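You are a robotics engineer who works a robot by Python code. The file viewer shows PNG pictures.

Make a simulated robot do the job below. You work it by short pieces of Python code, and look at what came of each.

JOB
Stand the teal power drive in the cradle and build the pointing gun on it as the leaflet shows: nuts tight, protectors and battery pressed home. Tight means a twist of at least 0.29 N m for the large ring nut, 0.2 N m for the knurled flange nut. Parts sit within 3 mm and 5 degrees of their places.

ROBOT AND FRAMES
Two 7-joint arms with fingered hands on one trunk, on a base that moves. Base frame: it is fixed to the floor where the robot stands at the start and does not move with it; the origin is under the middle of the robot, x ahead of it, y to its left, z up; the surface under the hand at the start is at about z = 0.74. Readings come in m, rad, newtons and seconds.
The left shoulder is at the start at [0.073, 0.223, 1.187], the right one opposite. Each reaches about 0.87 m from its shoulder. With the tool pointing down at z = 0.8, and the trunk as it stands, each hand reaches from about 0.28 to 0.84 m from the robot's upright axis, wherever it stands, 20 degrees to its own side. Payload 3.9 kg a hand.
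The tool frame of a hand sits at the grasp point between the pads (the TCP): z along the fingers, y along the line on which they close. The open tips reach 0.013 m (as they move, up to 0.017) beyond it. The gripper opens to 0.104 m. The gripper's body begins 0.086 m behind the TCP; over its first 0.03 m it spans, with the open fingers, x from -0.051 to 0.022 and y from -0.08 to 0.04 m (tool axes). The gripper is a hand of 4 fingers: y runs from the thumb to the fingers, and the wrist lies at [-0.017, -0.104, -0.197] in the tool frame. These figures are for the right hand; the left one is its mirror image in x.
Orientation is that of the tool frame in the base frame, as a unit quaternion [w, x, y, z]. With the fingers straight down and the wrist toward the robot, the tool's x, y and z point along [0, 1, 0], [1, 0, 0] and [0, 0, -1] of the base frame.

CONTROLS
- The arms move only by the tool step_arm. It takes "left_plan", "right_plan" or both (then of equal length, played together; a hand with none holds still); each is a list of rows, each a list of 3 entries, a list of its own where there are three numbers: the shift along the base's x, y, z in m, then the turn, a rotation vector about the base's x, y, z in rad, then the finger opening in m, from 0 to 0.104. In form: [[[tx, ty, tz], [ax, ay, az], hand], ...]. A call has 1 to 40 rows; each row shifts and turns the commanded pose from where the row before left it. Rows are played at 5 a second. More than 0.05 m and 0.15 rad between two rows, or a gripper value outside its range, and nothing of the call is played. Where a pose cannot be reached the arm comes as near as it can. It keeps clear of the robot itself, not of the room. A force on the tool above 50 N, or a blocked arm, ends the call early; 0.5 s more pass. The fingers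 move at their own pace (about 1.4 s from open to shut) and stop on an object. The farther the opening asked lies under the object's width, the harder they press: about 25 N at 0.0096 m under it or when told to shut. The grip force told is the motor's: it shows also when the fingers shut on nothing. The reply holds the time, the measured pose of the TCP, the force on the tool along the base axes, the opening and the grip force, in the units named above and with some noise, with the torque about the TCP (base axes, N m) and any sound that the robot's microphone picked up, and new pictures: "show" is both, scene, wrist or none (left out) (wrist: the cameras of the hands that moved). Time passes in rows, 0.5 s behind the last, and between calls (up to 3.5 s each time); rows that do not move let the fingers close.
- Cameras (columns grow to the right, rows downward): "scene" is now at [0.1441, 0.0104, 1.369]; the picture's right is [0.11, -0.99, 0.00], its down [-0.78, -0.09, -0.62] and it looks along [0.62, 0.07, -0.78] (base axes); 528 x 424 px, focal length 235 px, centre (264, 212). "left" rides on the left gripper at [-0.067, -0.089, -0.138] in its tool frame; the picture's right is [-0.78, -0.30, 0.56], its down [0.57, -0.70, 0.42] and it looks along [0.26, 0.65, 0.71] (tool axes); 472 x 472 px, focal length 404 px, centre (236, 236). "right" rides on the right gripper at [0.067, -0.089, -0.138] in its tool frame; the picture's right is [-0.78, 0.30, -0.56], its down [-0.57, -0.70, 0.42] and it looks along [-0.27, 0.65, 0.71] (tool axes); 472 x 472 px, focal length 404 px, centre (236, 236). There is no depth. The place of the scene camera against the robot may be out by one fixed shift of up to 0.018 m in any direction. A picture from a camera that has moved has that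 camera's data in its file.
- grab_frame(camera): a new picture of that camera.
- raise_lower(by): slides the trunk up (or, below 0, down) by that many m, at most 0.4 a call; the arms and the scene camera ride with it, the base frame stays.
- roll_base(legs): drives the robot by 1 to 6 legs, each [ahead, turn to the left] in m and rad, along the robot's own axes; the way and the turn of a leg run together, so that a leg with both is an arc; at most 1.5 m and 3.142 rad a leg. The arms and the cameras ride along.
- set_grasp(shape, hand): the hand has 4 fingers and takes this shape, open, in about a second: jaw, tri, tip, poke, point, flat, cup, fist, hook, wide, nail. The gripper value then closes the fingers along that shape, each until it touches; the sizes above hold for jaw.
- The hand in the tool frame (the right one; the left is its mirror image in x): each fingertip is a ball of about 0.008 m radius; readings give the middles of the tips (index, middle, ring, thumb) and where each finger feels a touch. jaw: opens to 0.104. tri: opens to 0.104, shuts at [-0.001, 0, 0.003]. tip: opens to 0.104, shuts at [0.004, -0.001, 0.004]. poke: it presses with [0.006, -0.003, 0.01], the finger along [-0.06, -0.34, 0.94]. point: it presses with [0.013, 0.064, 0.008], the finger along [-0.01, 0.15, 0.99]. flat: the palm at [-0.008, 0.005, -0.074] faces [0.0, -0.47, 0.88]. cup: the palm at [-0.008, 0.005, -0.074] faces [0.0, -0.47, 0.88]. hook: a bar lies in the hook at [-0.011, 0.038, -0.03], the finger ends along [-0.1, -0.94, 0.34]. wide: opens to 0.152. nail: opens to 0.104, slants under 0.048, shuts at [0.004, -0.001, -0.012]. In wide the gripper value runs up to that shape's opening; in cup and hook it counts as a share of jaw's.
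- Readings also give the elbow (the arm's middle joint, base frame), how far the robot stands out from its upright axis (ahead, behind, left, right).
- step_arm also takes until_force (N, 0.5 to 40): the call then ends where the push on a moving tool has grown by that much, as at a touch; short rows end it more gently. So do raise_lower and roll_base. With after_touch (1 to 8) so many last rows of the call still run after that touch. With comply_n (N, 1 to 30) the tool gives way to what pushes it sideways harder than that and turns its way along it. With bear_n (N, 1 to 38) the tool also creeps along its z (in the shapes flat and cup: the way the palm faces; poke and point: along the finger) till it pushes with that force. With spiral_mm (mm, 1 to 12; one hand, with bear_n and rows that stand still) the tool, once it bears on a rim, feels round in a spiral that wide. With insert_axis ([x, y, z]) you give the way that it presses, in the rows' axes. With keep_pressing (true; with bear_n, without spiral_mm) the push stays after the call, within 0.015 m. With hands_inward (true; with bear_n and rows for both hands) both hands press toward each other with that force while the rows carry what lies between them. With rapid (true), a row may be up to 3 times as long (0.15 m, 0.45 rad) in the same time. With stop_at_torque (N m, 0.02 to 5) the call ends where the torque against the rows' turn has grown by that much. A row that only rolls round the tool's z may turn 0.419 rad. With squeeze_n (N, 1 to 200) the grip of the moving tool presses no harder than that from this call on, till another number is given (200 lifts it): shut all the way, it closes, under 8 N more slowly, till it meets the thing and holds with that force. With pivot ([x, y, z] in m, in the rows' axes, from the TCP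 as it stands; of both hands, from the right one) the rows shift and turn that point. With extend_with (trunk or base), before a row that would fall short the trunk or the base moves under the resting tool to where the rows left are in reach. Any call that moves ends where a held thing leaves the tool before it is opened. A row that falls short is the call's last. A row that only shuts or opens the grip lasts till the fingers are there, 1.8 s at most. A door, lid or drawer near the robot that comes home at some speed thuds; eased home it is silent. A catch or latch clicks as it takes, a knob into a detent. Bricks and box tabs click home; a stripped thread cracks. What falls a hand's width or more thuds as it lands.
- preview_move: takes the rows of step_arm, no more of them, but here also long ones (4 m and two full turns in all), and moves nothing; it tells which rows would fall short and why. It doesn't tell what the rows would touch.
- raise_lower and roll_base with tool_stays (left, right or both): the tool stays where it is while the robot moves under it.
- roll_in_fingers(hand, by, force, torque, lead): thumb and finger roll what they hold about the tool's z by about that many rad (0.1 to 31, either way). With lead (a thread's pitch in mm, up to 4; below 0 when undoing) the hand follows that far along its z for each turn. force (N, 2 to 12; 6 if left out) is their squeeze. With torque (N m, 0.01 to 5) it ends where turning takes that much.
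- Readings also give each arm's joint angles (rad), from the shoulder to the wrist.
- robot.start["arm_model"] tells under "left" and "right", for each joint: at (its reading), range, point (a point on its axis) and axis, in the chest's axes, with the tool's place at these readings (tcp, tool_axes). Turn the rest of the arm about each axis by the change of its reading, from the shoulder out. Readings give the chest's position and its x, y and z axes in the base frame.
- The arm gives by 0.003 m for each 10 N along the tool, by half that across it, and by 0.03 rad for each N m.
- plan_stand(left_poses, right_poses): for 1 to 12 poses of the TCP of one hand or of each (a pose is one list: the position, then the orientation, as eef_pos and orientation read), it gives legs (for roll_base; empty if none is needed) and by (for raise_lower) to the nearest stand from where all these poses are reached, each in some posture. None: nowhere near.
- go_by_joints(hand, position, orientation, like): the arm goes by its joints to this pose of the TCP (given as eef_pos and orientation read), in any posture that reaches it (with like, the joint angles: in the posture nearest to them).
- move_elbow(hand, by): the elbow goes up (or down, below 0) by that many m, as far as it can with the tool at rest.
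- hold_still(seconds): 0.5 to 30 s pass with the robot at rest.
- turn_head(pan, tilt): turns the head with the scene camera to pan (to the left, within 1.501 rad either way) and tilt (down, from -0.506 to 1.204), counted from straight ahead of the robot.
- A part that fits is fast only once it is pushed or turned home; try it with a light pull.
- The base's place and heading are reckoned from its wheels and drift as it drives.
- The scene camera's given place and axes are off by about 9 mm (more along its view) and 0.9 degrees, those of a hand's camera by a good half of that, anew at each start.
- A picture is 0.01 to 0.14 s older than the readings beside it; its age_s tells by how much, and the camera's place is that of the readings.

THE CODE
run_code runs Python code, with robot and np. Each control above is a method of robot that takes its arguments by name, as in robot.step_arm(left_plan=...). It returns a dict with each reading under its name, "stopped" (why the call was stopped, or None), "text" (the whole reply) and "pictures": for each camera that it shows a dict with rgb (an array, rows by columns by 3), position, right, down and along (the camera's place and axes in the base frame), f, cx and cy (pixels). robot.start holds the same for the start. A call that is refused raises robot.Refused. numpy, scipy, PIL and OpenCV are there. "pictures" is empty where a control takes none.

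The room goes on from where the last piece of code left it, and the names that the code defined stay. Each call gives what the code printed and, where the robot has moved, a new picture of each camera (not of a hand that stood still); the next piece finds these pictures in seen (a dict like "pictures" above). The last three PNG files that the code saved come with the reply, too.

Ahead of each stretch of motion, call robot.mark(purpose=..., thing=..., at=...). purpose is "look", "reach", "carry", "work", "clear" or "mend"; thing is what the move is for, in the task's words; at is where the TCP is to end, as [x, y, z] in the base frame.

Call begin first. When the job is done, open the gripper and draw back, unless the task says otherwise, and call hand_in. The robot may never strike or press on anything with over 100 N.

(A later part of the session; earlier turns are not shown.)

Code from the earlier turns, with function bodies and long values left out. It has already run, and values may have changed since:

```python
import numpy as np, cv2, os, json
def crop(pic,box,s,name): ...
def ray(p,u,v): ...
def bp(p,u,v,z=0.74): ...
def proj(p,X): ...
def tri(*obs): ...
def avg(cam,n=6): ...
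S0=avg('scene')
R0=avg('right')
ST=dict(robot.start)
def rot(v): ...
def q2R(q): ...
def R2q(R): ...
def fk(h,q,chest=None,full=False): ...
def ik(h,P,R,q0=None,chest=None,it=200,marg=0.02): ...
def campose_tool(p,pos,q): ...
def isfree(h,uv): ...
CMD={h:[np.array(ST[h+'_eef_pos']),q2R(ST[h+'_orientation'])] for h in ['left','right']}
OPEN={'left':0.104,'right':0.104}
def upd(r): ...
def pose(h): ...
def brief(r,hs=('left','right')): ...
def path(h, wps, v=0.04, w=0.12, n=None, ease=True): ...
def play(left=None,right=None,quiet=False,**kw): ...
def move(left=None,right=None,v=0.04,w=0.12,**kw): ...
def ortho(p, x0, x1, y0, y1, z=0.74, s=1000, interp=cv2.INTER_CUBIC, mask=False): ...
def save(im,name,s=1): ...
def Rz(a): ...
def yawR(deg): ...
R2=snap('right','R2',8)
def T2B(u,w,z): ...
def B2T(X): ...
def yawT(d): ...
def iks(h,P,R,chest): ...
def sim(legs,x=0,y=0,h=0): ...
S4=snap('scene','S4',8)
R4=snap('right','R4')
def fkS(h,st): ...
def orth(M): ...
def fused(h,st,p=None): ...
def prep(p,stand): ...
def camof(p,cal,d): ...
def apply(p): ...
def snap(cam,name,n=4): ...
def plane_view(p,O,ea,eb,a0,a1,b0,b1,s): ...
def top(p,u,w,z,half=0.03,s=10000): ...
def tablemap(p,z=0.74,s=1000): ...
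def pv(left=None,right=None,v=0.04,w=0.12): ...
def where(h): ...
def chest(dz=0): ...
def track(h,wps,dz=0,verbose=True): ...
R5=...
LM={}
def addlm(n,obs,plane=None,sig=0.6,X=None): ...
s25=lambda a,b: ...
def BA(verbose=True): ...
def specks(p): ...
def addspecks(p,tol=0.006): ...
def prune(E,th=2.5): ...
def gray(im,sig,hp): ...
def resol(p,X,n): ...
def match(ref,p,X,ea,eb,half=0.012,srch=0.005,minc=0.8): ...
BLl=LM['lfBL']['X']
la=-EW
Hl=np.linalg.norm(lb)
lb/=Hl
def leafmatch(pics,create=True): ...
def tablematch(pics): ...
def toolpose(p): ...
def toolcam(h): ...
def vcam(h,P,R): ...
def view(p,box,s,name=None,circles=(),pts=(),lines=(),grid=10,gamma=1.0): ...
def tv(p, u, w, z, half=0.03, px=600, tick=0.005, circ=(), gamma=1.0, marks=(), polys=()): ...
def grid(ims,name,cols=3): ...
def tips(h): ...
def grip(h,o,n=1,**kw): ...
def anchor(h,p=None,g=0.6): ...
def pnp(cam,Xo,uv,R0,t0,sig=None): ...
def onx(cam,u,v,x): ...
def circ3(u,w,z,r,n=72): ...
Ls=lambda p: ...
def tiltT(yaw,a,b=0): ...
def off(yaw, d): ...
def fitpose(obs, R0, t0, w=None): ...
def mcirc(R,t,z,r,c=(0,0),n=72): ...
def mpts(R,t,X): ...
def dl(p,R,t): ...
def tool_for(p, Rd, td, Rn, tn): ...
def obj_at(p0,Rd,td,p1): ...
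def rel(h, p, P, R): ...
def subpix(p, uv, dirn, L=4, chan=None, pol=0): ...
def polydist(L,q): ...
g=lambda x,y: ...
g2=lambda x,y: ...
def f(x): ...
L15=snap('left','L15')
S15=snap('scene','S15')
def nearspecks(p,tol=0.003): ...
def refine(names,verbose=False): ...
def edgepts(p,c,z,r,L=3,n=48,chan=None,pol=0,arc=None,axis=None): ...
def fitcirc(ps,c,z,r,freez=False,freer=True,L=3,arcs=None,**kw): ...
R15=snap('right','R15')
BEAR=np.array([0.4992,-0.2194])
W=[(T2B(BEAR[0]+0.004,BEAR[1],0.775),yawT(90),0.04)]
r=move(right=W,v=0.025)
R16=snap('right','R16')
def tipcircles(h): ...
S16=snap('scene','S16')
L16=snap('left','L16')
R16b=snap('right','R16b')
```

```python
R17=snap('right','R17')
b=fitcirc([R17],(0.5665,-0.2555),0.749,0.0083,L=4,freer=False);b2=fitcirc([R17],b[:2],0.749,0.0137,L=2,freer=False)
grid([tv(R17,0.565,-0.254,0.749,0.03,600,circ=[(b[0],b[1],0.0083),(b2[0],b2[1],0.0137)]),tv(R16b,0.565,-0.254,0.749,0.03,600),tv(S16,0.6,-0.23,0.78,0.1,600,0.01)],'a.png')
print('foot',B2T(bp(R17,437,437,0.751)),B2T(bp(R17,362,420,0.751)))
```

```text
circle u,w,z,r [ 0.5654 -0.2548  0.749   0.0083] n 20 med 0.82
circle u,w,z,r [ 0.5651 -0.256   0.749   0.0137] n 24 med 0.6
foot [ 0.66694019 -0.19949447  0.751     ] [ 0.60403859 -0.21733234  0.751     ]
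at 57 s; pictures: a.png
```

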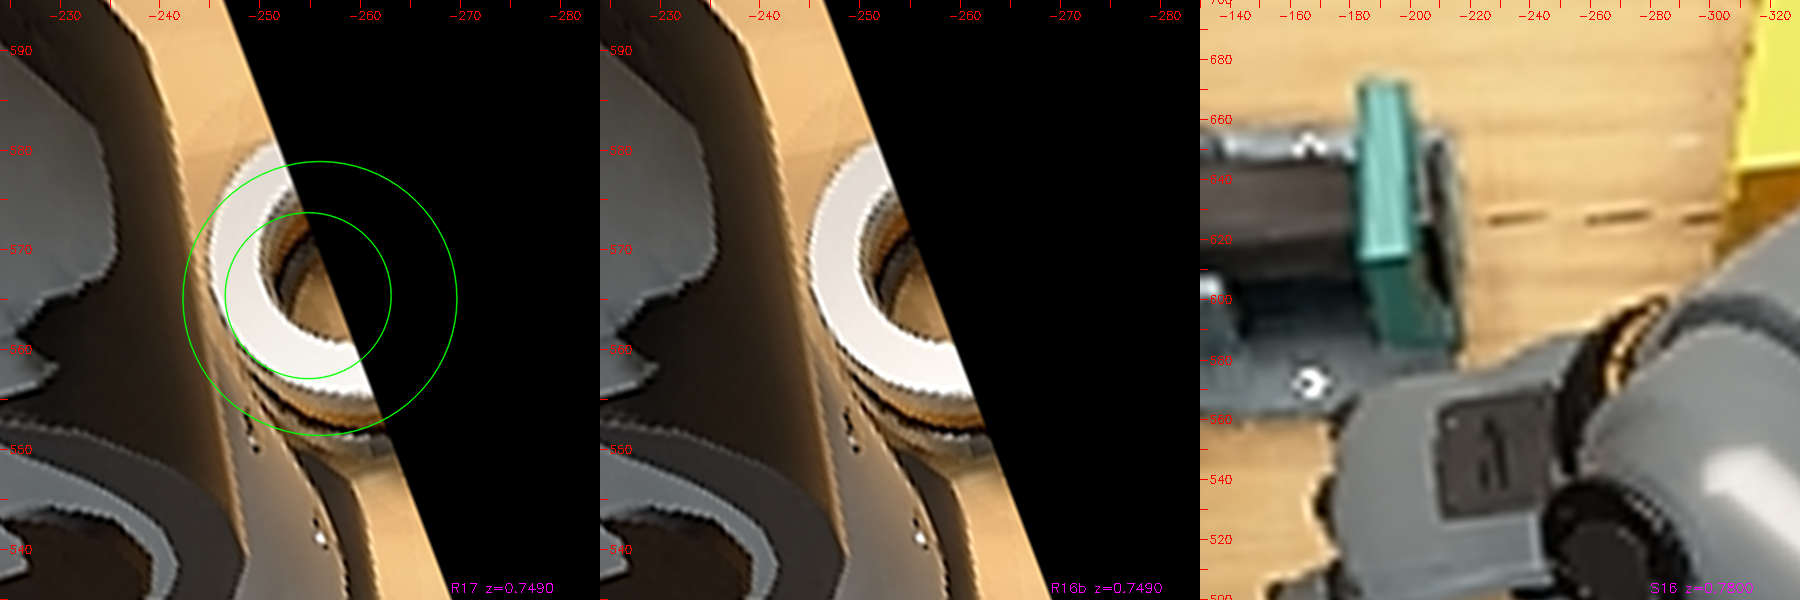

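```python
print('hopper corners',B2T(tri((R0,352/2.5,512/2.5),(S0,290+297/7,120+465/7),(L15,405/2.5,236/2.5))[0]).round(4),B2T(tri((R0,574/2.5,587/2.5),(S0,290+518/7,120+428/7),(L15,329/2.5,196/2.5))[0]).round(4))
def tcp_for(pt,R,offs): return T2B(*pt)-R@np.array(offs)
NAIL={'right':np.array([0.0052,-0.0007,0]),'left':np.array([-0.0052,-0.0007,0])}
BEAR=np.array([0.569,-0.2585]);Rg=yawT(80)
robot.mark(purpose='mend',thing='thrust bearing',at=tcp_for((*BEAR,0.74),Rg,NAIL['right']).tolist())
W=[(tcp_for((0.53,-0.255,0.775),Rg,NAIL['right']),yawT(85),0.04),(tcp_for((*BEAR,0.762),Rg,NAIL['right']),Rg,0.04)]
r=move(right=W,v=0.018);print(r['right_fingertips'])
R18=snap('right','R18');anchor('right',R18);print(tips('right').round(4))
b=fitcirc([R18],BEAR,0.749,0.0083,L=3,freer=False)
grid([view(R18,(130,200,330,400),4,circles=tipcircles('right'),lines=[proj(R18,circ3(*b[:2],0.749,0.0137)),proj(R18,circ3(*b[:2],0.749,0.0083))],grid=20,gamma=0.7),tv(R18,*BEAR,0.749,0.03,800)],'a.png',2)
```

```text
hopper corners [ 0.619  -0.3047  0.8439] [ 0.6301 -0.4099  0.8452]
right meas-cmd mm [-1.6  1.  -0.1] rad [-0.002  0.006  0.001]
t 58.8 stopped: None
  right P [0.6174, -0.115, 0.7619] F [-0.8, -0.9, -0.5] T [-0.01, 0.03, 0.03] open 0.0395 grip 0.0 q [-0.05, 0.25, -0.71, 1.66, 0.64, -1.0, -0.87]
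   right joints allow a turn about the tool's z of : [0.698, -3.665]
[[0.0098, 0.0266, -0.0123], [-0.0113, -0.0034, -0.0458], [-0.03, -0.0072, -0.0542], [0.0004, -0.0288, -0.0131]]
right cmd T [ 0.5734 -0.2578  0.762 ] est T [ 0.5728 -0.2572  0.7621]
[[ 0.5679 -0.2294  0.7742]
 [ 0.5837 -0.2626  0.8076]
 [ 0.6015 -0.2696  0.8159]
 [ 0.5676 -0.2856  0.7751]]
circle u,w,z,r [ 0.5685 -0.2587  0.749   0.0083] n 48 med 0.41
at 59 s; pictures: scene, right, a.png
```

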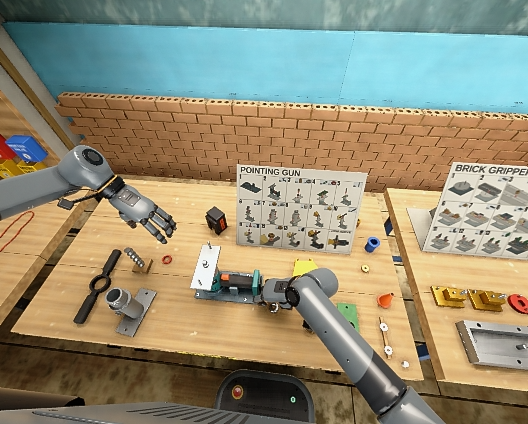

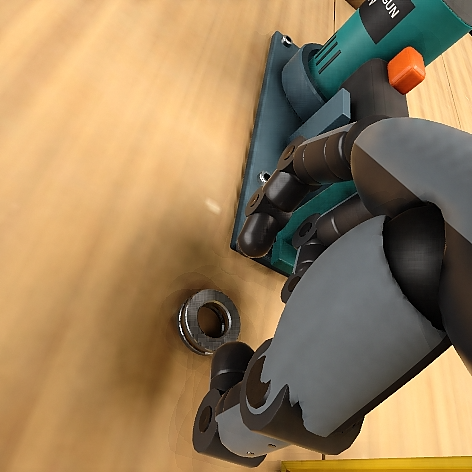

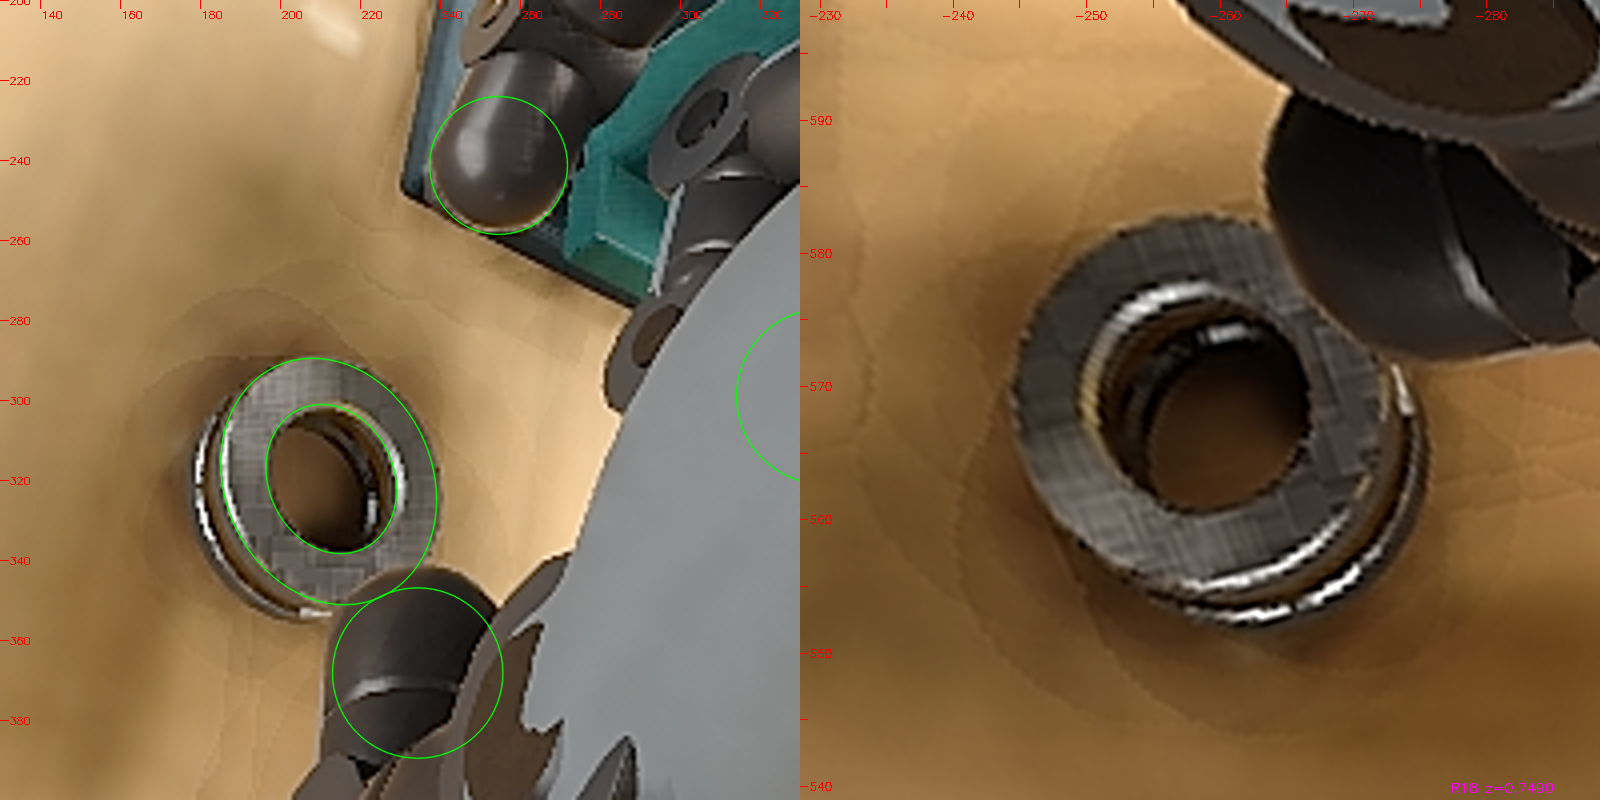

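```python
def still(o,n=1): return [[[0,0,0],[0,0,0],o]]*n
def dzrows(dz,o,step=0.004):
    n=max(1,int(np.ceil(abs(dz)/step)));return [[[0,0,dz/n],[0,0,0],o]]*n
robot.mark(purpose='reach',thing='thrust bearing',at=tcp_for((*BEAR,0.738),Rg,NAIL['right']).tolist())
r=move(right=[(tcp_for((0.5688,-0.2585,0.745),Rg,NAIL['right']),Rg,0.04),(tcp_for((0.5688,-0.2585,0.730),Rg,NAIL['right']),Rg,0.04)],v=0.005,until_force=2.5)
print(tips('right').round(4))
r=play(right=still(0.0,1),squeeze_n=6,bear_n=2);print(tips('right').round(4))
R19=snap('right','R19')
robot.mark(purpose='carry',thing='thrust bearing',at=T2B(0.626,-0.054,0.89).tolist())
r=play(right=dzrows(0.024,0.0,0.008));print(tips('right').round(4),r['right_fingertips'])
R20=snap('right','R20')
grid([view(p,(150,200,330,400),4,grid=20,gamma=0.7) for p in(R19,R20)],'a.png',2)
```

```text
right meas-cmd mm [0.4 1.1 8.2] rad [ 0.006 -0.002  0.003]
t 60.8 stopped: stopped in row 8 (right hand): the force on the tool changed by as much as was asked; the commanded pose now lies on the row's line, as far along as the tool got
  right P [0.6193, -0.115, 0.7382] F [0.7, -1.2, 1.7] T [0.05, 0.01, -0.02] open 0.0399 grip 0.0 q [-0.03, 0.24, -0.72, 1.57, 0.67, -0.94, -0.91]
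   right_touch : [[0.009, 0.0428, -0.0094], None, None, None]
   right joints allow a turn about the tool's z of : [0.698, -3.491]
   stopped in row 8 (right hand) : the force on the tool changed by as much as was asked; the commanded pose now lies on the row's line, as far along as the tool got
[[ 0.5695 -0.2306  0.7499]
 [ 0.5851 -0.2633  0.784 ]
 [ 0.6029 -0.2703  0.7924]
 [ 0.5694 -0.2861  0.7511]]
right meas-cmd mm [ 0.   0.1 -0.3] rad [-0.004 -0.002 -0.002]
t 62.7 stopped: None
  right P [0.6193, -0.1149, 0.7379] F [-1.8, -0.3, 3.8] T [-0.01, -0.02, 0.0] open 0.0217 grip 6.0 q [-0.03, 0.24, -0.72, 1.57, 0.66, -0.94, -0.91]
   right_touch : [[0.0084, 0.0108, -0.0108], None, None, [0.0013, -0.0141, -0.0111]]
   right joints allow a turn about the tool's z of : [0.698, -3.491]
[[ 0.5687 -0.2397  0.7503]
 [ 0.5845 -0.2624  0.792 ]
 [ 0.6034 -0.2687  0.7999]
 [ 0.5711 -0.2781  0.7521]]
right meas-cmd mm [ 0.3 -1.9 -1.2] rad [0. 0. 0.]
t 63.7 stopped: None
  right P [0.6196, -0.1168, 0.7607] F [-0.3, 0.7, -0.1] T [-0.02, -0.01, -0.02] open 0.021 grip 5.9 q [-0.04, 0.26, -0.71, 1.66, 0.64, -0.99, -0.87]
   right_touch : [[0.0058, 0.0109, -0.0069], None, None, [-0.0007, -0.0157, -0.0049]]
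   right joints allow a turn about the tool's z of : [0.698, -3.665]
[[ 0.5686 -0.2415  0.7722]
 [ 0.5845 -0.2639  0.8178]
 [ 0.603  -0.2697  0.8243]
 [ 0.571  -0.28    0.7749]] [[0.009, 0.0168, -0.0115], [-0.0107, -0.0024, -0.0571], [-0.03, -0.0049, -0.0635], [0.0, -0.0207, -0.0142]]
at 64 s; pictures: scene, right, a.png
```

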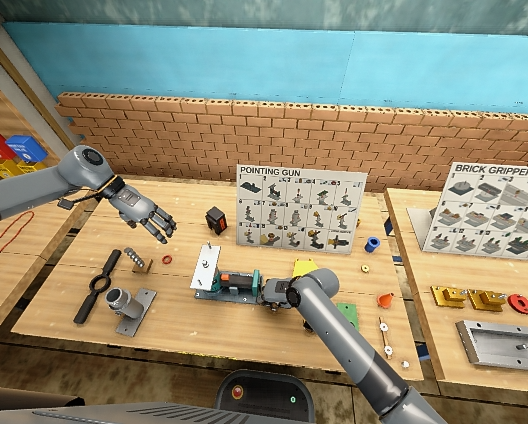

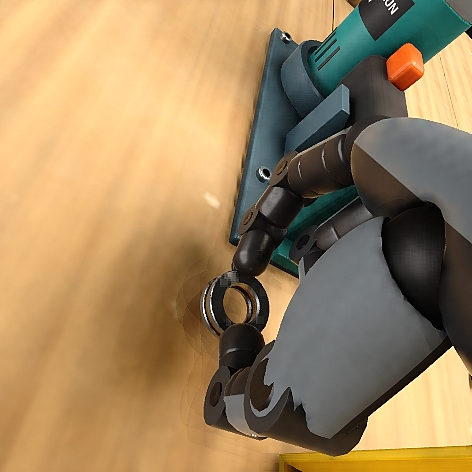

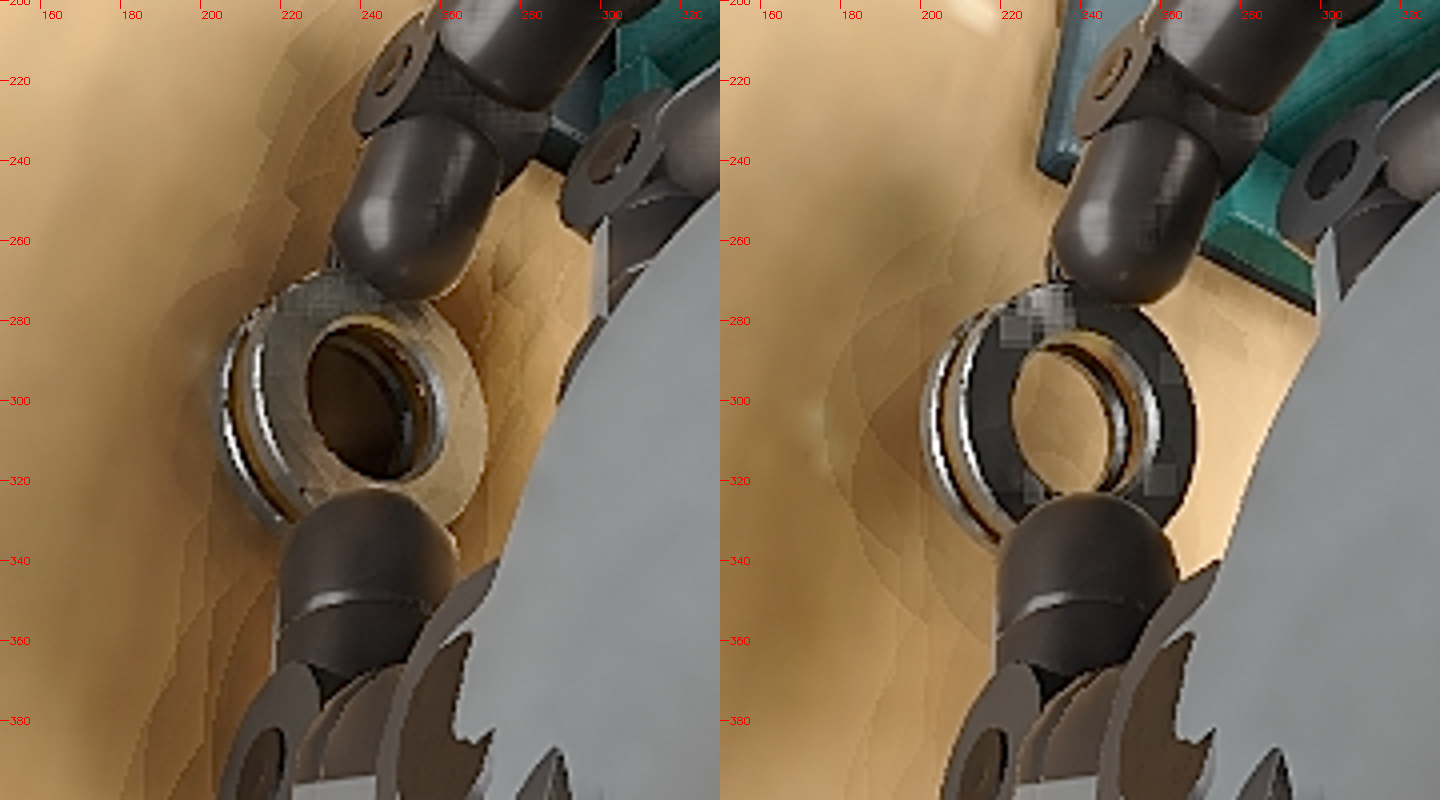

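```python
anchor('right',R20)
AX=np.array([0.6213,-0.0545]);ZF=0.892
HB=np.array([0.004,-0.002,0])
W=[(T2B(0.572,-0.25,0.86),yawT(82)),(T2B(0.605,-0.16,0.945),yawT(88)),(tcp_for((*AX,0.94),yawT(90),HB),yawT(90))]
track('right',W);r=move(right=W,v=0.035)
R21=snap('right','R21');L21=snap('left','L21');anchor('right',R21)
view(R21,(60,130,400,472),3.6,'a.png',grid=20,gamma=0.7)
view(L21,(160,20,330,190),6,'b.png',grid=10,gamma=0.7)
```

```text
right cmd T [ 0.5746 -0.2586  0.7614] est T [ 0.5746 -0.2593  0.7611]
right worst 0.0 q [ 0.44 -0.12 -0.83  1.51  0.59 -1.3  -0.55]
right meas-cmd mm [-1.3 -0.1 -0.8] rad [-0.006  0.003 -0.005]
t 66.4 stopped: None
  right P [0.6188, 0.0963, 0.9392] F [0.7, 0.3, -0.1] T [-0.03, -0.01, -0.02] open 0.0199 grip 6.1 q [0.7, 0.13, -1.09, 1.57, 0.86, -1.09, -0.29]
   right_touch : [[0.0076, 0.0106, -0.0072], None, None, [-0.0006, -0.0157, -0.0048]]
   right joints allow a turn about the tool's z of : [1.047, -1.222]
right cmd T [ 0.6244 -0.0527  0.94  ] est T [ 0.6238 -0.0528  0.9401]
at 66 s; pictures: scene, right, a.png, b.png
```

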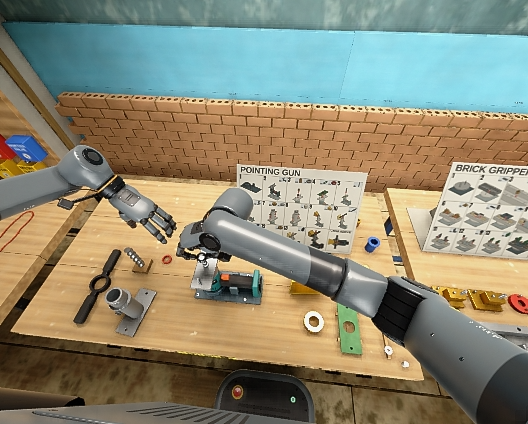

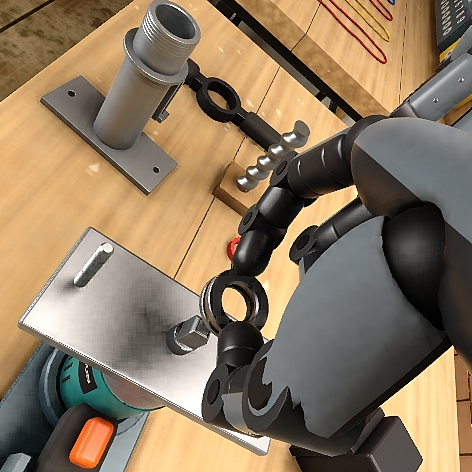

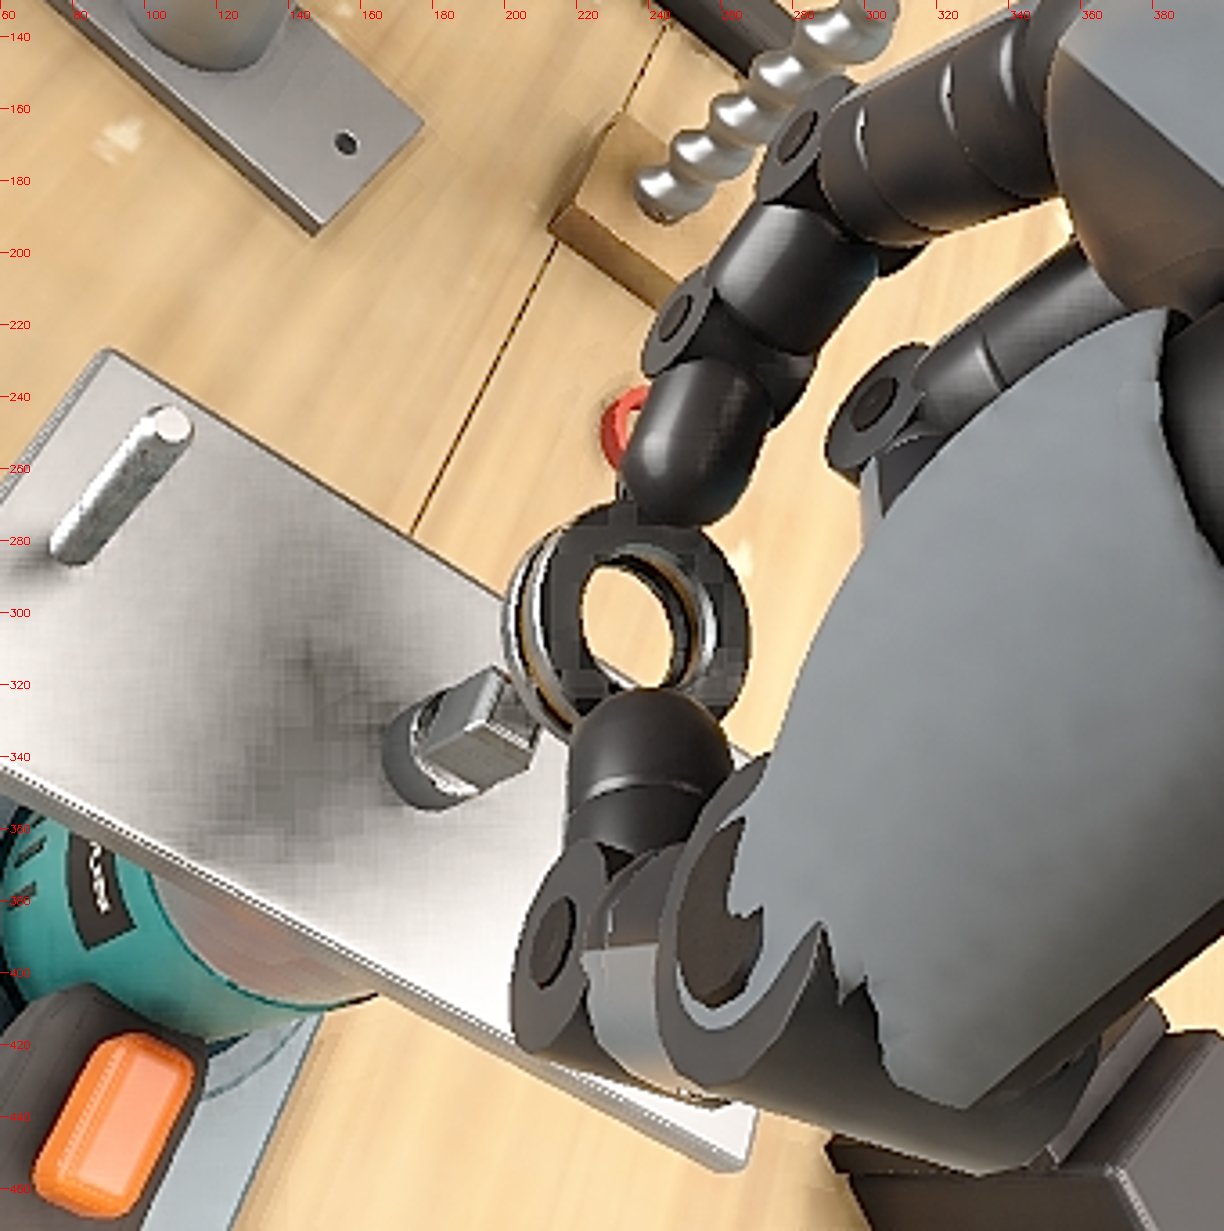

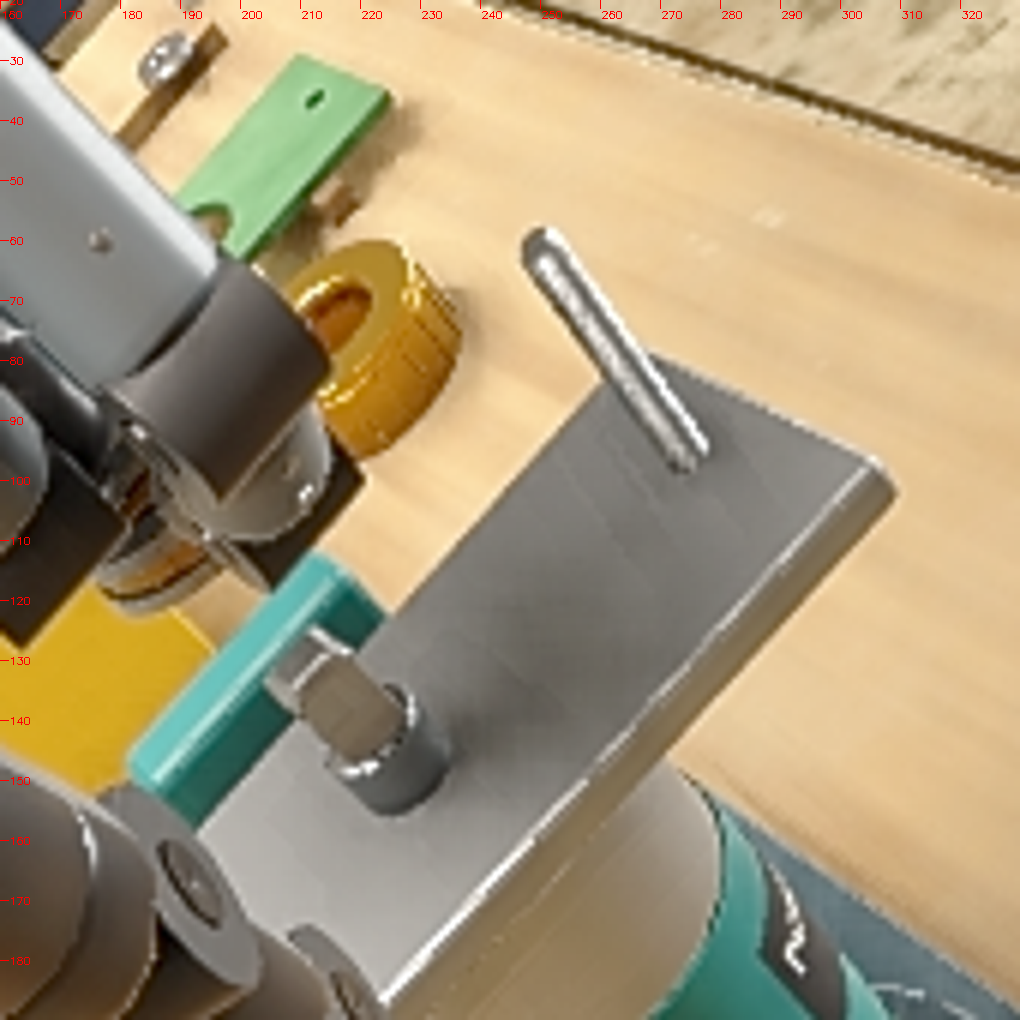

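```python
addlm('studN',dict(R21=(107.5,248.1),L21=(249.7,60.5)));addlm('studNb',dict(R21=(80,281.4),L21=(274.7,96.2)));addlm('spinT',dict(R21=(200.5,328.6),L21=(209.2,129.2)));addlm('flNL',dict(R21=(90.6,226.9),L21=(305.5,96.3)))
addlm('barH',dict(R21=(71.8,93.5)),sig=1.0);addlm('barH2',dict(R21=(60+346/3.6,130+143/3.6),R5=(712/2.5,231/2.5)))
addlm('gHN',dict(L21=(160+315/6,20+98/6)))
refine(['R21','L21','R16b','R18'],True)
for n in('studN','studNb','spinT','flNL','barH','barH2','gHN','gHF'): print(n,B2T(LM[n]['X']).round(4),(LM[n]['sd']*1000).round(1))
bi=fitcirc([R21],(0.620,-0.0548),0.949,0.0083,freer=False,L=3,pol=0,arcs=[(20,280)])
bo=fitcirc([R21],bi[:2],0.949,0.0137,freer=False,freez=True,L=3)
grid([tv(R21,*AX,0.949,0.02,600,circ=[(*bi[:2],0.0083),(*bi[:2],0.0137)],gamma=0.6),tv(R21,*AX,0.919,0.02,600,gamma=0.7),tv(R21,*AX,0.892,0.02,600,gamma=0.7),tv(R21,*AX,0.941,0.02,600,circ=[(*bi[:2],0.0083),(*bi[:2],0.0137)],gamma=0.6),tv(L21,*AX,0.941,0.02,600,circ=[(*bi[:2],0.0137)],gamma=0.6),tv(L21,*AX,0.892,0.02,600,gamma=0.7)],'a.png')
```

```text
obs 676 rms px 0.18 median 0.09 zt 0.7411 +- 0.001
left [  0.    2.9  -0.6  -6.1   2.2 -13.3] +- [0.9 0.8 0.9 1.4 1.5 1.1]
right [  0.5   1.1   3.8 -11.2  -2.2   0.9] +- [0.7 0.8 0.9 1.4 1.3 1. ]
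scene [ 6.6  3.   3.4 -4.1  0.5  2.9] +- [1.  1.4 1.  1.5 1.2 0.9]
st0 [ 1.  -0.1  5.6]
pose noise rms mm/mrad [0.15 0.13 0.08 0.38 0.38 0.16]
matches 20 0 pruned 2 {'R21': (14, [0.1, -0.2, -0.2, 0.7, 0.0, 0.0]), 'L21': (8, [0.2, 0.0, 0.0, -0.1, 0.3, -0.0]), 'R16b': (8, [0.0, -0.1, 0.0, -0.3, -0.2, 0.2]), 'R18': (1, [0.0, -0.0, 0.0, 0.0, 0.0, 0.0])}
studN [ 0.5652 -0.0555  0.9313] [0.5 0.6 1.1]
studNb [ 0.565  -0.0558  0.8924] [0.4 0.6 1.2]
spinT [ 0.6202 -0.0562  0.9167] [0.5 0.6 1.2]
flNL [ 0.5541 -0.0281  0.8919] [0.4 0.6 1.2]
barH [0.4577 0.1745 0.7496] [0.5 0.8 1.3]
barH2 [0.5682 0.1585 0.7495] [0.7 2.2 2.1]
gHN [ 0.4783 -0.4851  0.7565] [0.8 0.7 1.5]
gHF [ 0.5907 -0.4847  0.7557] [0.9 0.7 1.5]
circle u,w,z,r [ 0.6192 -0.0545  0.949   0.0083] n 35 med 0.2
circle u,w,z,r [ 0.6178 -0.0558  0.9526  0.0137] n 38 med 0.61
at 66 s; pictures: a.png
```

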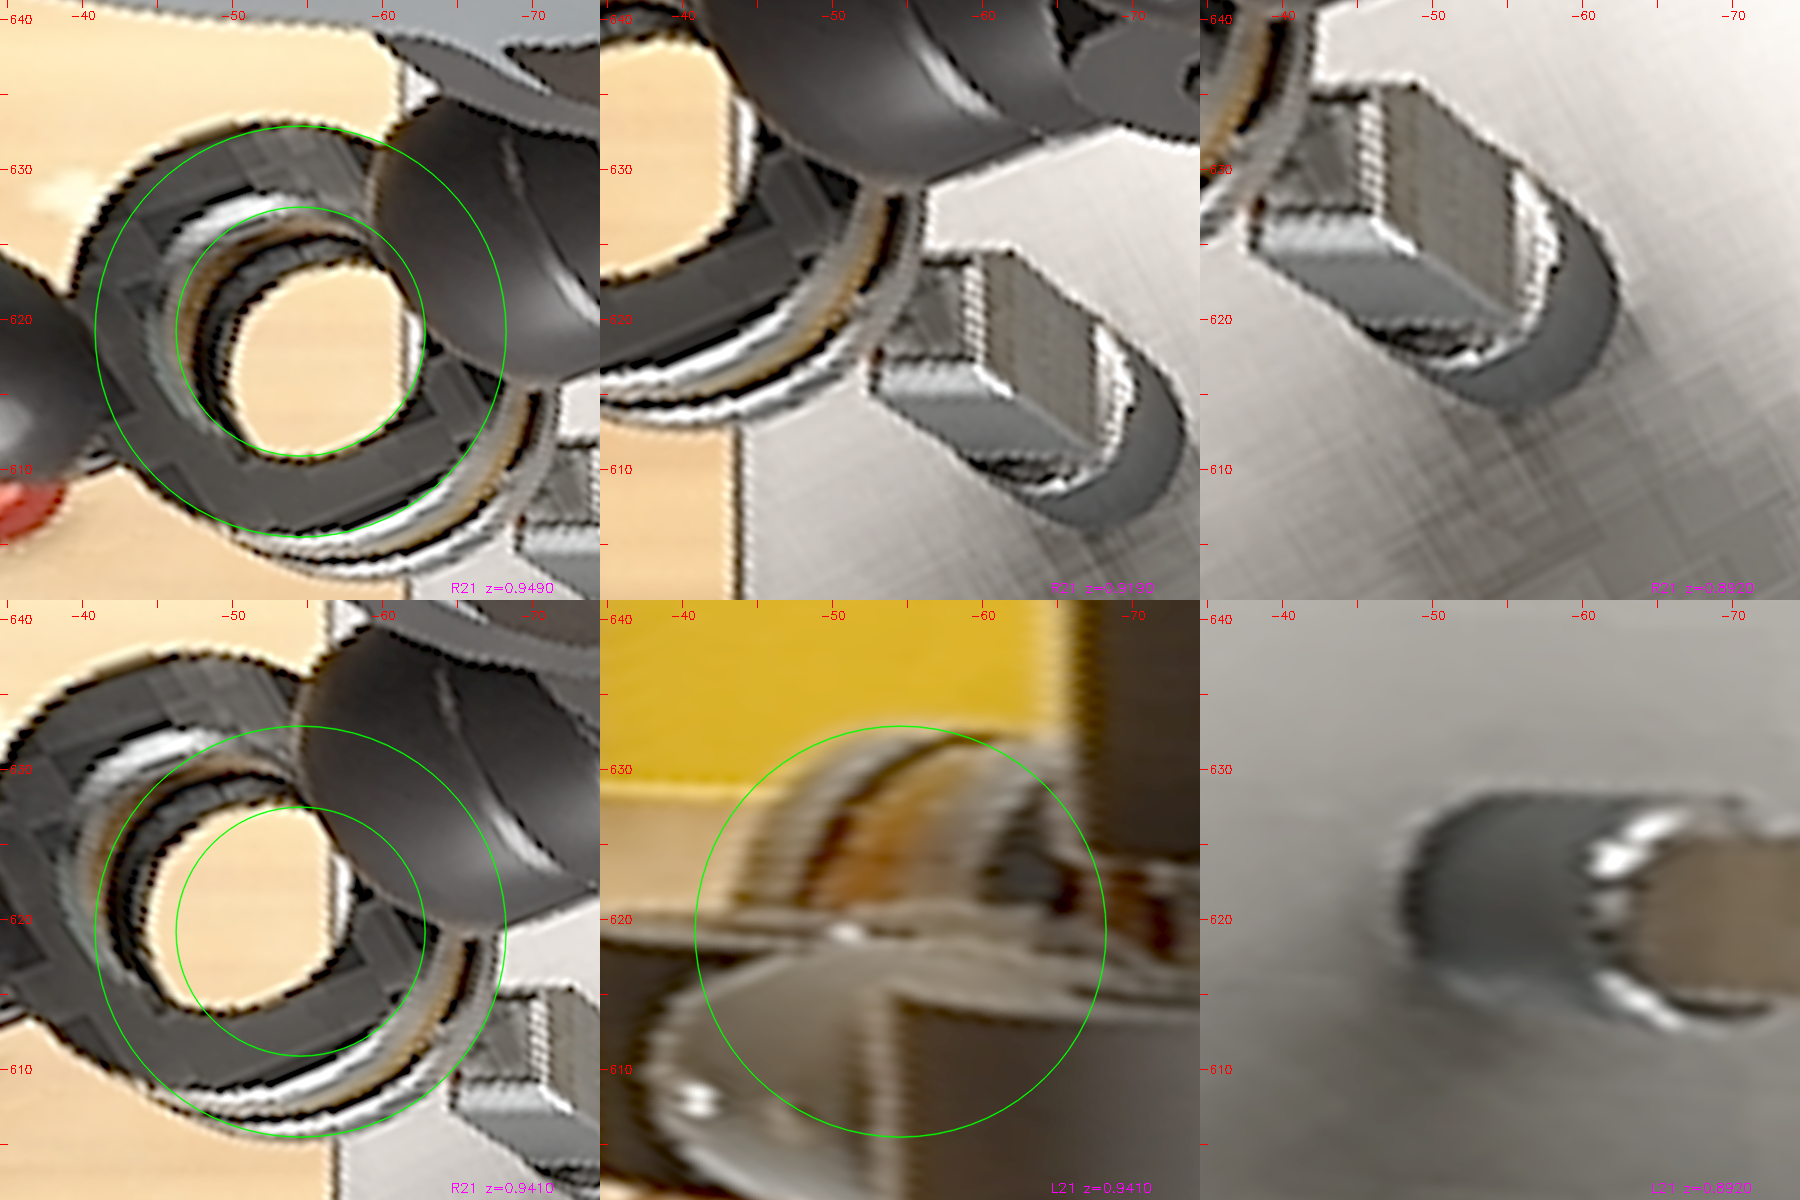

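```python
AX=np.array([0.6211,-0.0554]);ZF=0.892
def shift(h,du,dw,dz): return CMD[h][0]+T2B(du,dw,dz)
robot.mark(purpose='carry',thing='thrust bearing',at=shift('right',0.0024,-0.0007,-0.0505).tolist())
r=move(right=[(shift('right',0.0024,-0.0007,-0.018),None),(shift('right',0.0024,-0.0007,-0.055),None)],v=0.005,until_force=2.5)
where('right')
R22=snap('right','R22')
view(R22,(150,200,330,400),4,'a.png',grid=20,gamma=0.7,lines=[proj(R22,circ3(*AX,ZF+0.008,0.0137)),proj(R22,circ3(*AX,ZF,0.0137))])
```

```text
right meas-cmd mm [1.4 0.1 7.3] rad [ 0.    -0.001 -0.003]
t 69.4 stopped: stopped in row 13 (right hand): the force on the tool changed by as much as was asked; the commanded pose now lies on the row's line, as far along as the tool got
  right P [0.6231, 0.096, 0.8923] F [0.5, 0.3, 1.2] T [0.0, -0.01, 0.02] open 0.0207 grip 6.4 q [0.68, 0.1, -1.13, 1.45, 0.86, -0.99, -0.36]
   right_touch : [[0.007, 0.0115, -0.0059], None, None, [0.0011, -0.0146, -0.0058]]
   right joints allow a turn about the tool's z of : [0.873, -1.047]
   stopped in row 13 (right hand) : the force on the tool changed by as much as was asked; the commanded pose now lies on the row's line, as far along as the tool got
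right T [ 0.6282 -0.0536  0.8923] yaw 89.7 z-axis [-0.002 -0.004 -1.   ]
at 69 s; pictures: scene, right, a.png
```

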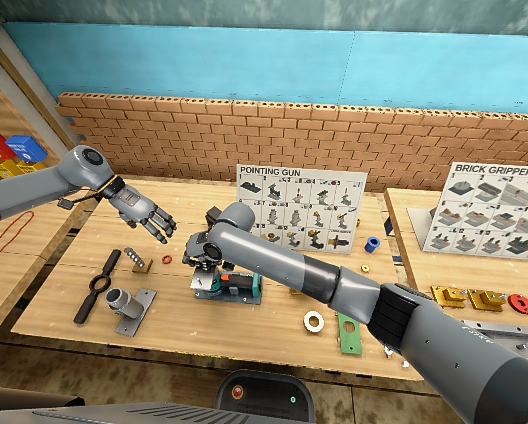

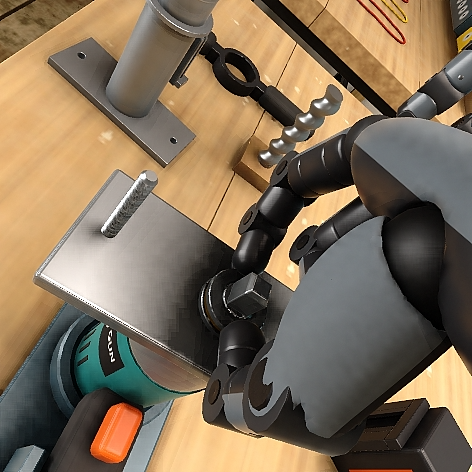

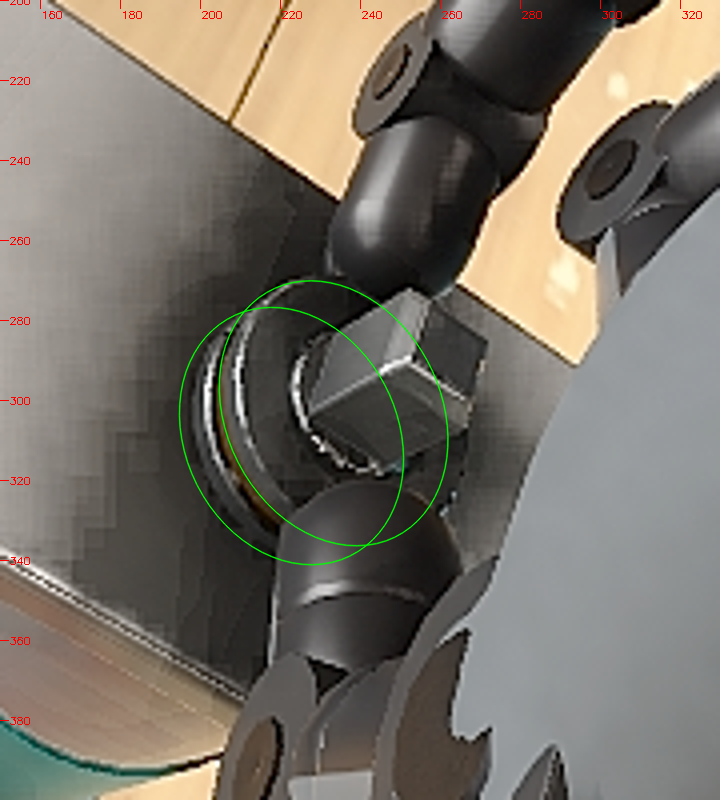

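```python
robot.mark(purpose='clear',thing='thrust bearing',at=shift('right',0,0,0.06).tolist())
r=grip('right',0.036,squeeze_n=200)
r=move(right=[(shift('right',0,0,0.055),None,0.04)],v=0.025)
R23=snap('right','R23');L23=snap('left','L23');anchor('right',R23)
grid([view(R23,(130,270,250,390),5,grid=20,gamma=0.7,lines=[proj(R23,circ3(*AX,ZF+0.008,0.0137))]),view(L23,(185,105,265,185),7.5,grid=20,gamma=0.7,lines=[proj(L23,circ3(*AX,ZF+0.008,0.0137)),proj(L23,circ3(*AX,ZF,0.0137))]),tv(R4,0.923,-0.559,0.7745,0.02,600)],'a.png')
Gb=np.array([T2B(u,w,0.745) for u in np.linspace(1.0,1.09,4) for w in np.linspace(-0.55,-0.1,16)])
def leafblock(c,X):
    n=np.cross(la,lb);t=((BLl-c)@n)/((X-c)@n);Y=c+t[:,None]*(X-c)-BLl
    return (t>0)&(t<1)&(Y@la>0)&(Y@la<0.42)&(Y@lb>0)&(Y@lb<Hl)
for dz in(-0.1,-0.15,-0.2):
    print(dz,'coup',[(yw,tl,round(iks('right',T2B(0.923,-0.559,0.765),tiltT(yw,-tl),chest(dz))[0],3)) for yw in(0,20,35) for tl in(0,)])
res=[]
for u in(0.88,0.92,0.96):
  for w in(-0.62,-0.66):
    for z in(0.88,0.94,1.0):
      for yw in(20,35,50):
        for tl in(0,15):
            P=T2B(u,w,z);R=tiltT(yw,-tl);c=vcam('right',P,R);vis=isfree('right',proj(c,Gb))&~leafblock(c['position'],Gb)
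            res.append((vis.mean(),u,w,z,yw,tl))
res.sort(reverse=True)
for x in res[:14]: print(x,round(iks('right',T2B(*x[1:4]),tiltT(x[4],-x[5]),chest(-0.15))[0],3))
```

```text
right meas-cmd mm [ 0.1  0.4 -0.3] rad [0. 0. 0.]
t 70.9 stopped: None
  right P [0.6232, 0.0964, 0.892] F [0.8, 0.4, 0.6] T [0.02, -0.05, -0.02] open 0.0359 grip 0.0 q [0.68, 0.1, -1.13, 1.44, 0.86, -0.99, -0.36]
   left_mean force : [0.08, 0.12, -0.51]
   right_mean force : [-0.12, -0.19, 0.41]
   right joints allow a turn about the tool's z of : [0.873, -1.047]
right meas-cmd mm [-1.   1.8 -0.3] rad [0. 0. 0.]
t 72.2 stopped: None
  right P [0.6221, 0.0978, 0.947] F [-0.3, 0.4, -0.4] T [0.0, -0.01, 0.0] open 0.0403 grip 0.1 q [0.71, 0.13, -1.08, 1.57, 0.87, -1.1, -0.29]
   right joints allow a turn about the tool's z of : [1.047, -1.222]
right cmd T [ 0.6279 -0.0528  0.9467] est T [ 0.6277 -0.0523  0.9462]
-0.1 coup [(0, 0, np.float64(0.0)), (20, 0, np.float64(0.0)), (35, 0, np.float64(0.004))]
-0.15 coup [(0, 0, np.float64(0.0)), (20, 0, np.float64(0.0)), (35, 0, np.float64(0.0))]
-0.2 coup [(0, 0, np.float64(0.0)), (20, 0, np.float64(0.0)), (35, 0, np.float64(0.0))]
(np.float64(0.953125), 0.96, -0.62, 0.88, 50, 15) 0.023
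(np.float64(0.921875), 0.96, -0.66, 0.94, 50, 15) 0.029
(np.float64(0.90625), 0.96, -0.66, 0.88, 50, 15) 0.041
(np.float64(0.890625), 0.92, -0.66, 0.88, 50, 15) 0.005
(np.float64(0.75), 0.96, -0.62, 0.94, 50, 15) 0.011
(np.float64(0.75), 0.96, -0.66, 1.0, 50, 15) 0.023
(np.float64(0.734375), 0.96, -0.66, 0.94, 50, 0) 0.039
(np.float64(0.71875), 0.92, -0.62, 0.88, 50, 15) 0.0
(np.float64(0.71875), 0.92, -0.66, 0.94, 50, 15) 0.0
(np.float64(0.71875), 0.88, -0.66, 0.88, 50, 15) 0.0
(np.float64(0.6875), 0.92, -0.66, 0.88, 35, 15) 0.0
(np.float64(0.671875), 0.96, -0.62, 0.88, 50, 0) 0.03
(np.float64(0.65625), 0.96, -0.62, 0.94, 50, 0) 0.021
(np.float64(0.65625), 0.96, -0.66, 1.0, 50, 0) 0.033
at 72 s; pictures: scene, right, a.png
```

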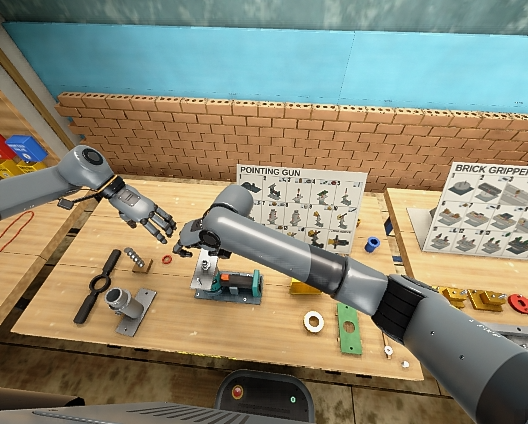

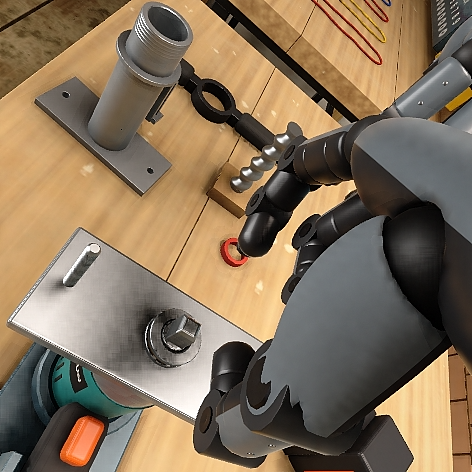

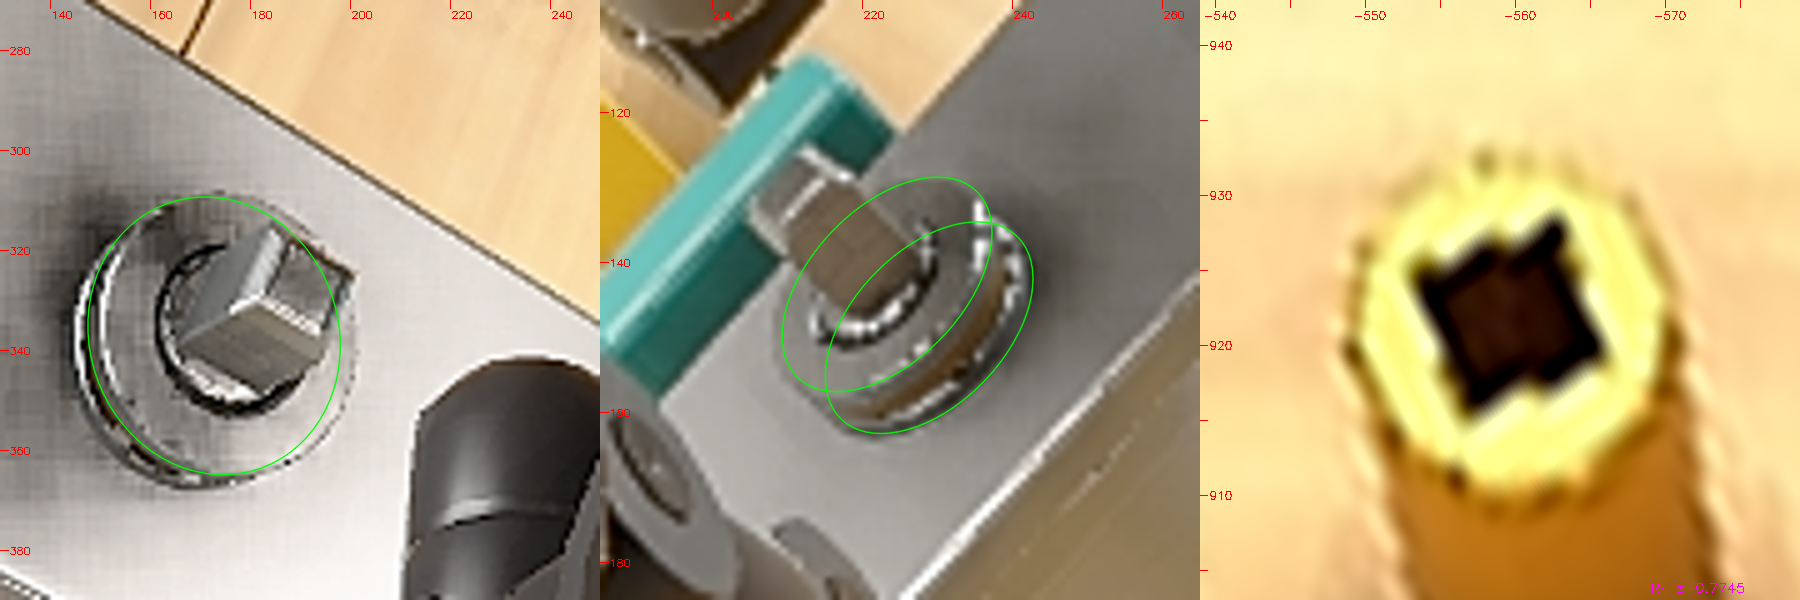

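```python
print('nb leaflet',B2T(tri((R4,121,322),(S4,1180/2.8,60+533/2.8),(R2,787/3,325/3))[0]).round(3),B2T(tri((R4,260,122),(S4,1270/2.8,60+285/2.8))[0]).round(3))
print('auger',B2T(tri((R21,303,129),(R5,1014/2.5,128/2.5),(S4,357/2.8,60+534/2.8))[0]).round(4))
W=[(T2B(0.66,-0.2,1.0),yawT(80)),(T2B(0.76,-0.5,1.04),tiltT(58,-8)),(T2B(0.90,-0.645,1.04),tiltT(50,-15),0.04)]
e,q=track('right',W);print(B2T(fk('right',q,chest(),True)[2][5]).round(3));pr=pv(None,W)
if pr['text'].startswith('every'):
    robot.mark(purpose='reach',thing='coupling',at=T2B(0.922,-0.564,0.765).tolist())
    r=move(right=W,v=0.045)
    r=upd(robot.raise_lower(by=-0.15));brief(r)
    for h in CMD: CMD[h][0]=CMD[h][0]+[0,0,-0.15]
    R24=snap('right','R24');L24=snap('left','L24');S24=snap('scene','S24');anchor('right',R24);anchor('left',L24)
    view(R24,(0,0,472,472),2.6,'a.png',grid=20)
```

```text
nb leaflet [ 0.791 -0.746  0.802] [ 0.938 -0.743  1.067]
auger [0.6566 0.209  0.8671]
right worst 0.0001 q [ 0.77  0.81 -0.21  0.87  1.61 -1.23 -1.13]
[ 0.815 -0.772  1.203]
preview 19 rows: every row is in reach
right meas-cmd mm [ 0.  -1.5  1.4] rad [ 0.001 -0.003  0.002]
t 76.2 stopped: None
  right P [1.0267, -0.4161, 1.0414] F [0.2, -0.7, 1.4] T [0.02, 0.0, -0.01] open 0.0403 grip 0.0 q [0.77, 0.83, -0.23, 0.88, 1.63, -1.22, -1.13]
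   right joints allow a turn about the tool's z of : [2.967, -0.175]
t 78.6 stopped: None
  left P [0.6332, 0.2659, 0.8085] F [0.4, -0.4, -0.5] T [0.02, 0.04, -0.03] open 0.0973 grip 0.0 q [0.67, 1.32, -1.12, 1.21, -0.9, 1.32, 1.07]
  right P [1.0275, -0.4141, 0.891] F [-0.8, 0.2, 0.5] T [0.0, -0.02, -0.02] open 0.0403 grip 0.1 q [0.78, 0.83, -0.24, 0.87, 1.64, -1.21, -1.13]
right cmd T [ 0.9003 -0.645   0.891 ] est T [ 0.9005 -0.645   0.8916]
left cmd T [0.6788 0.1098 0.8094] est T [0.6779 0.1097 0.8089]
at 79 s; pictures: scene, right, left, a.png
```

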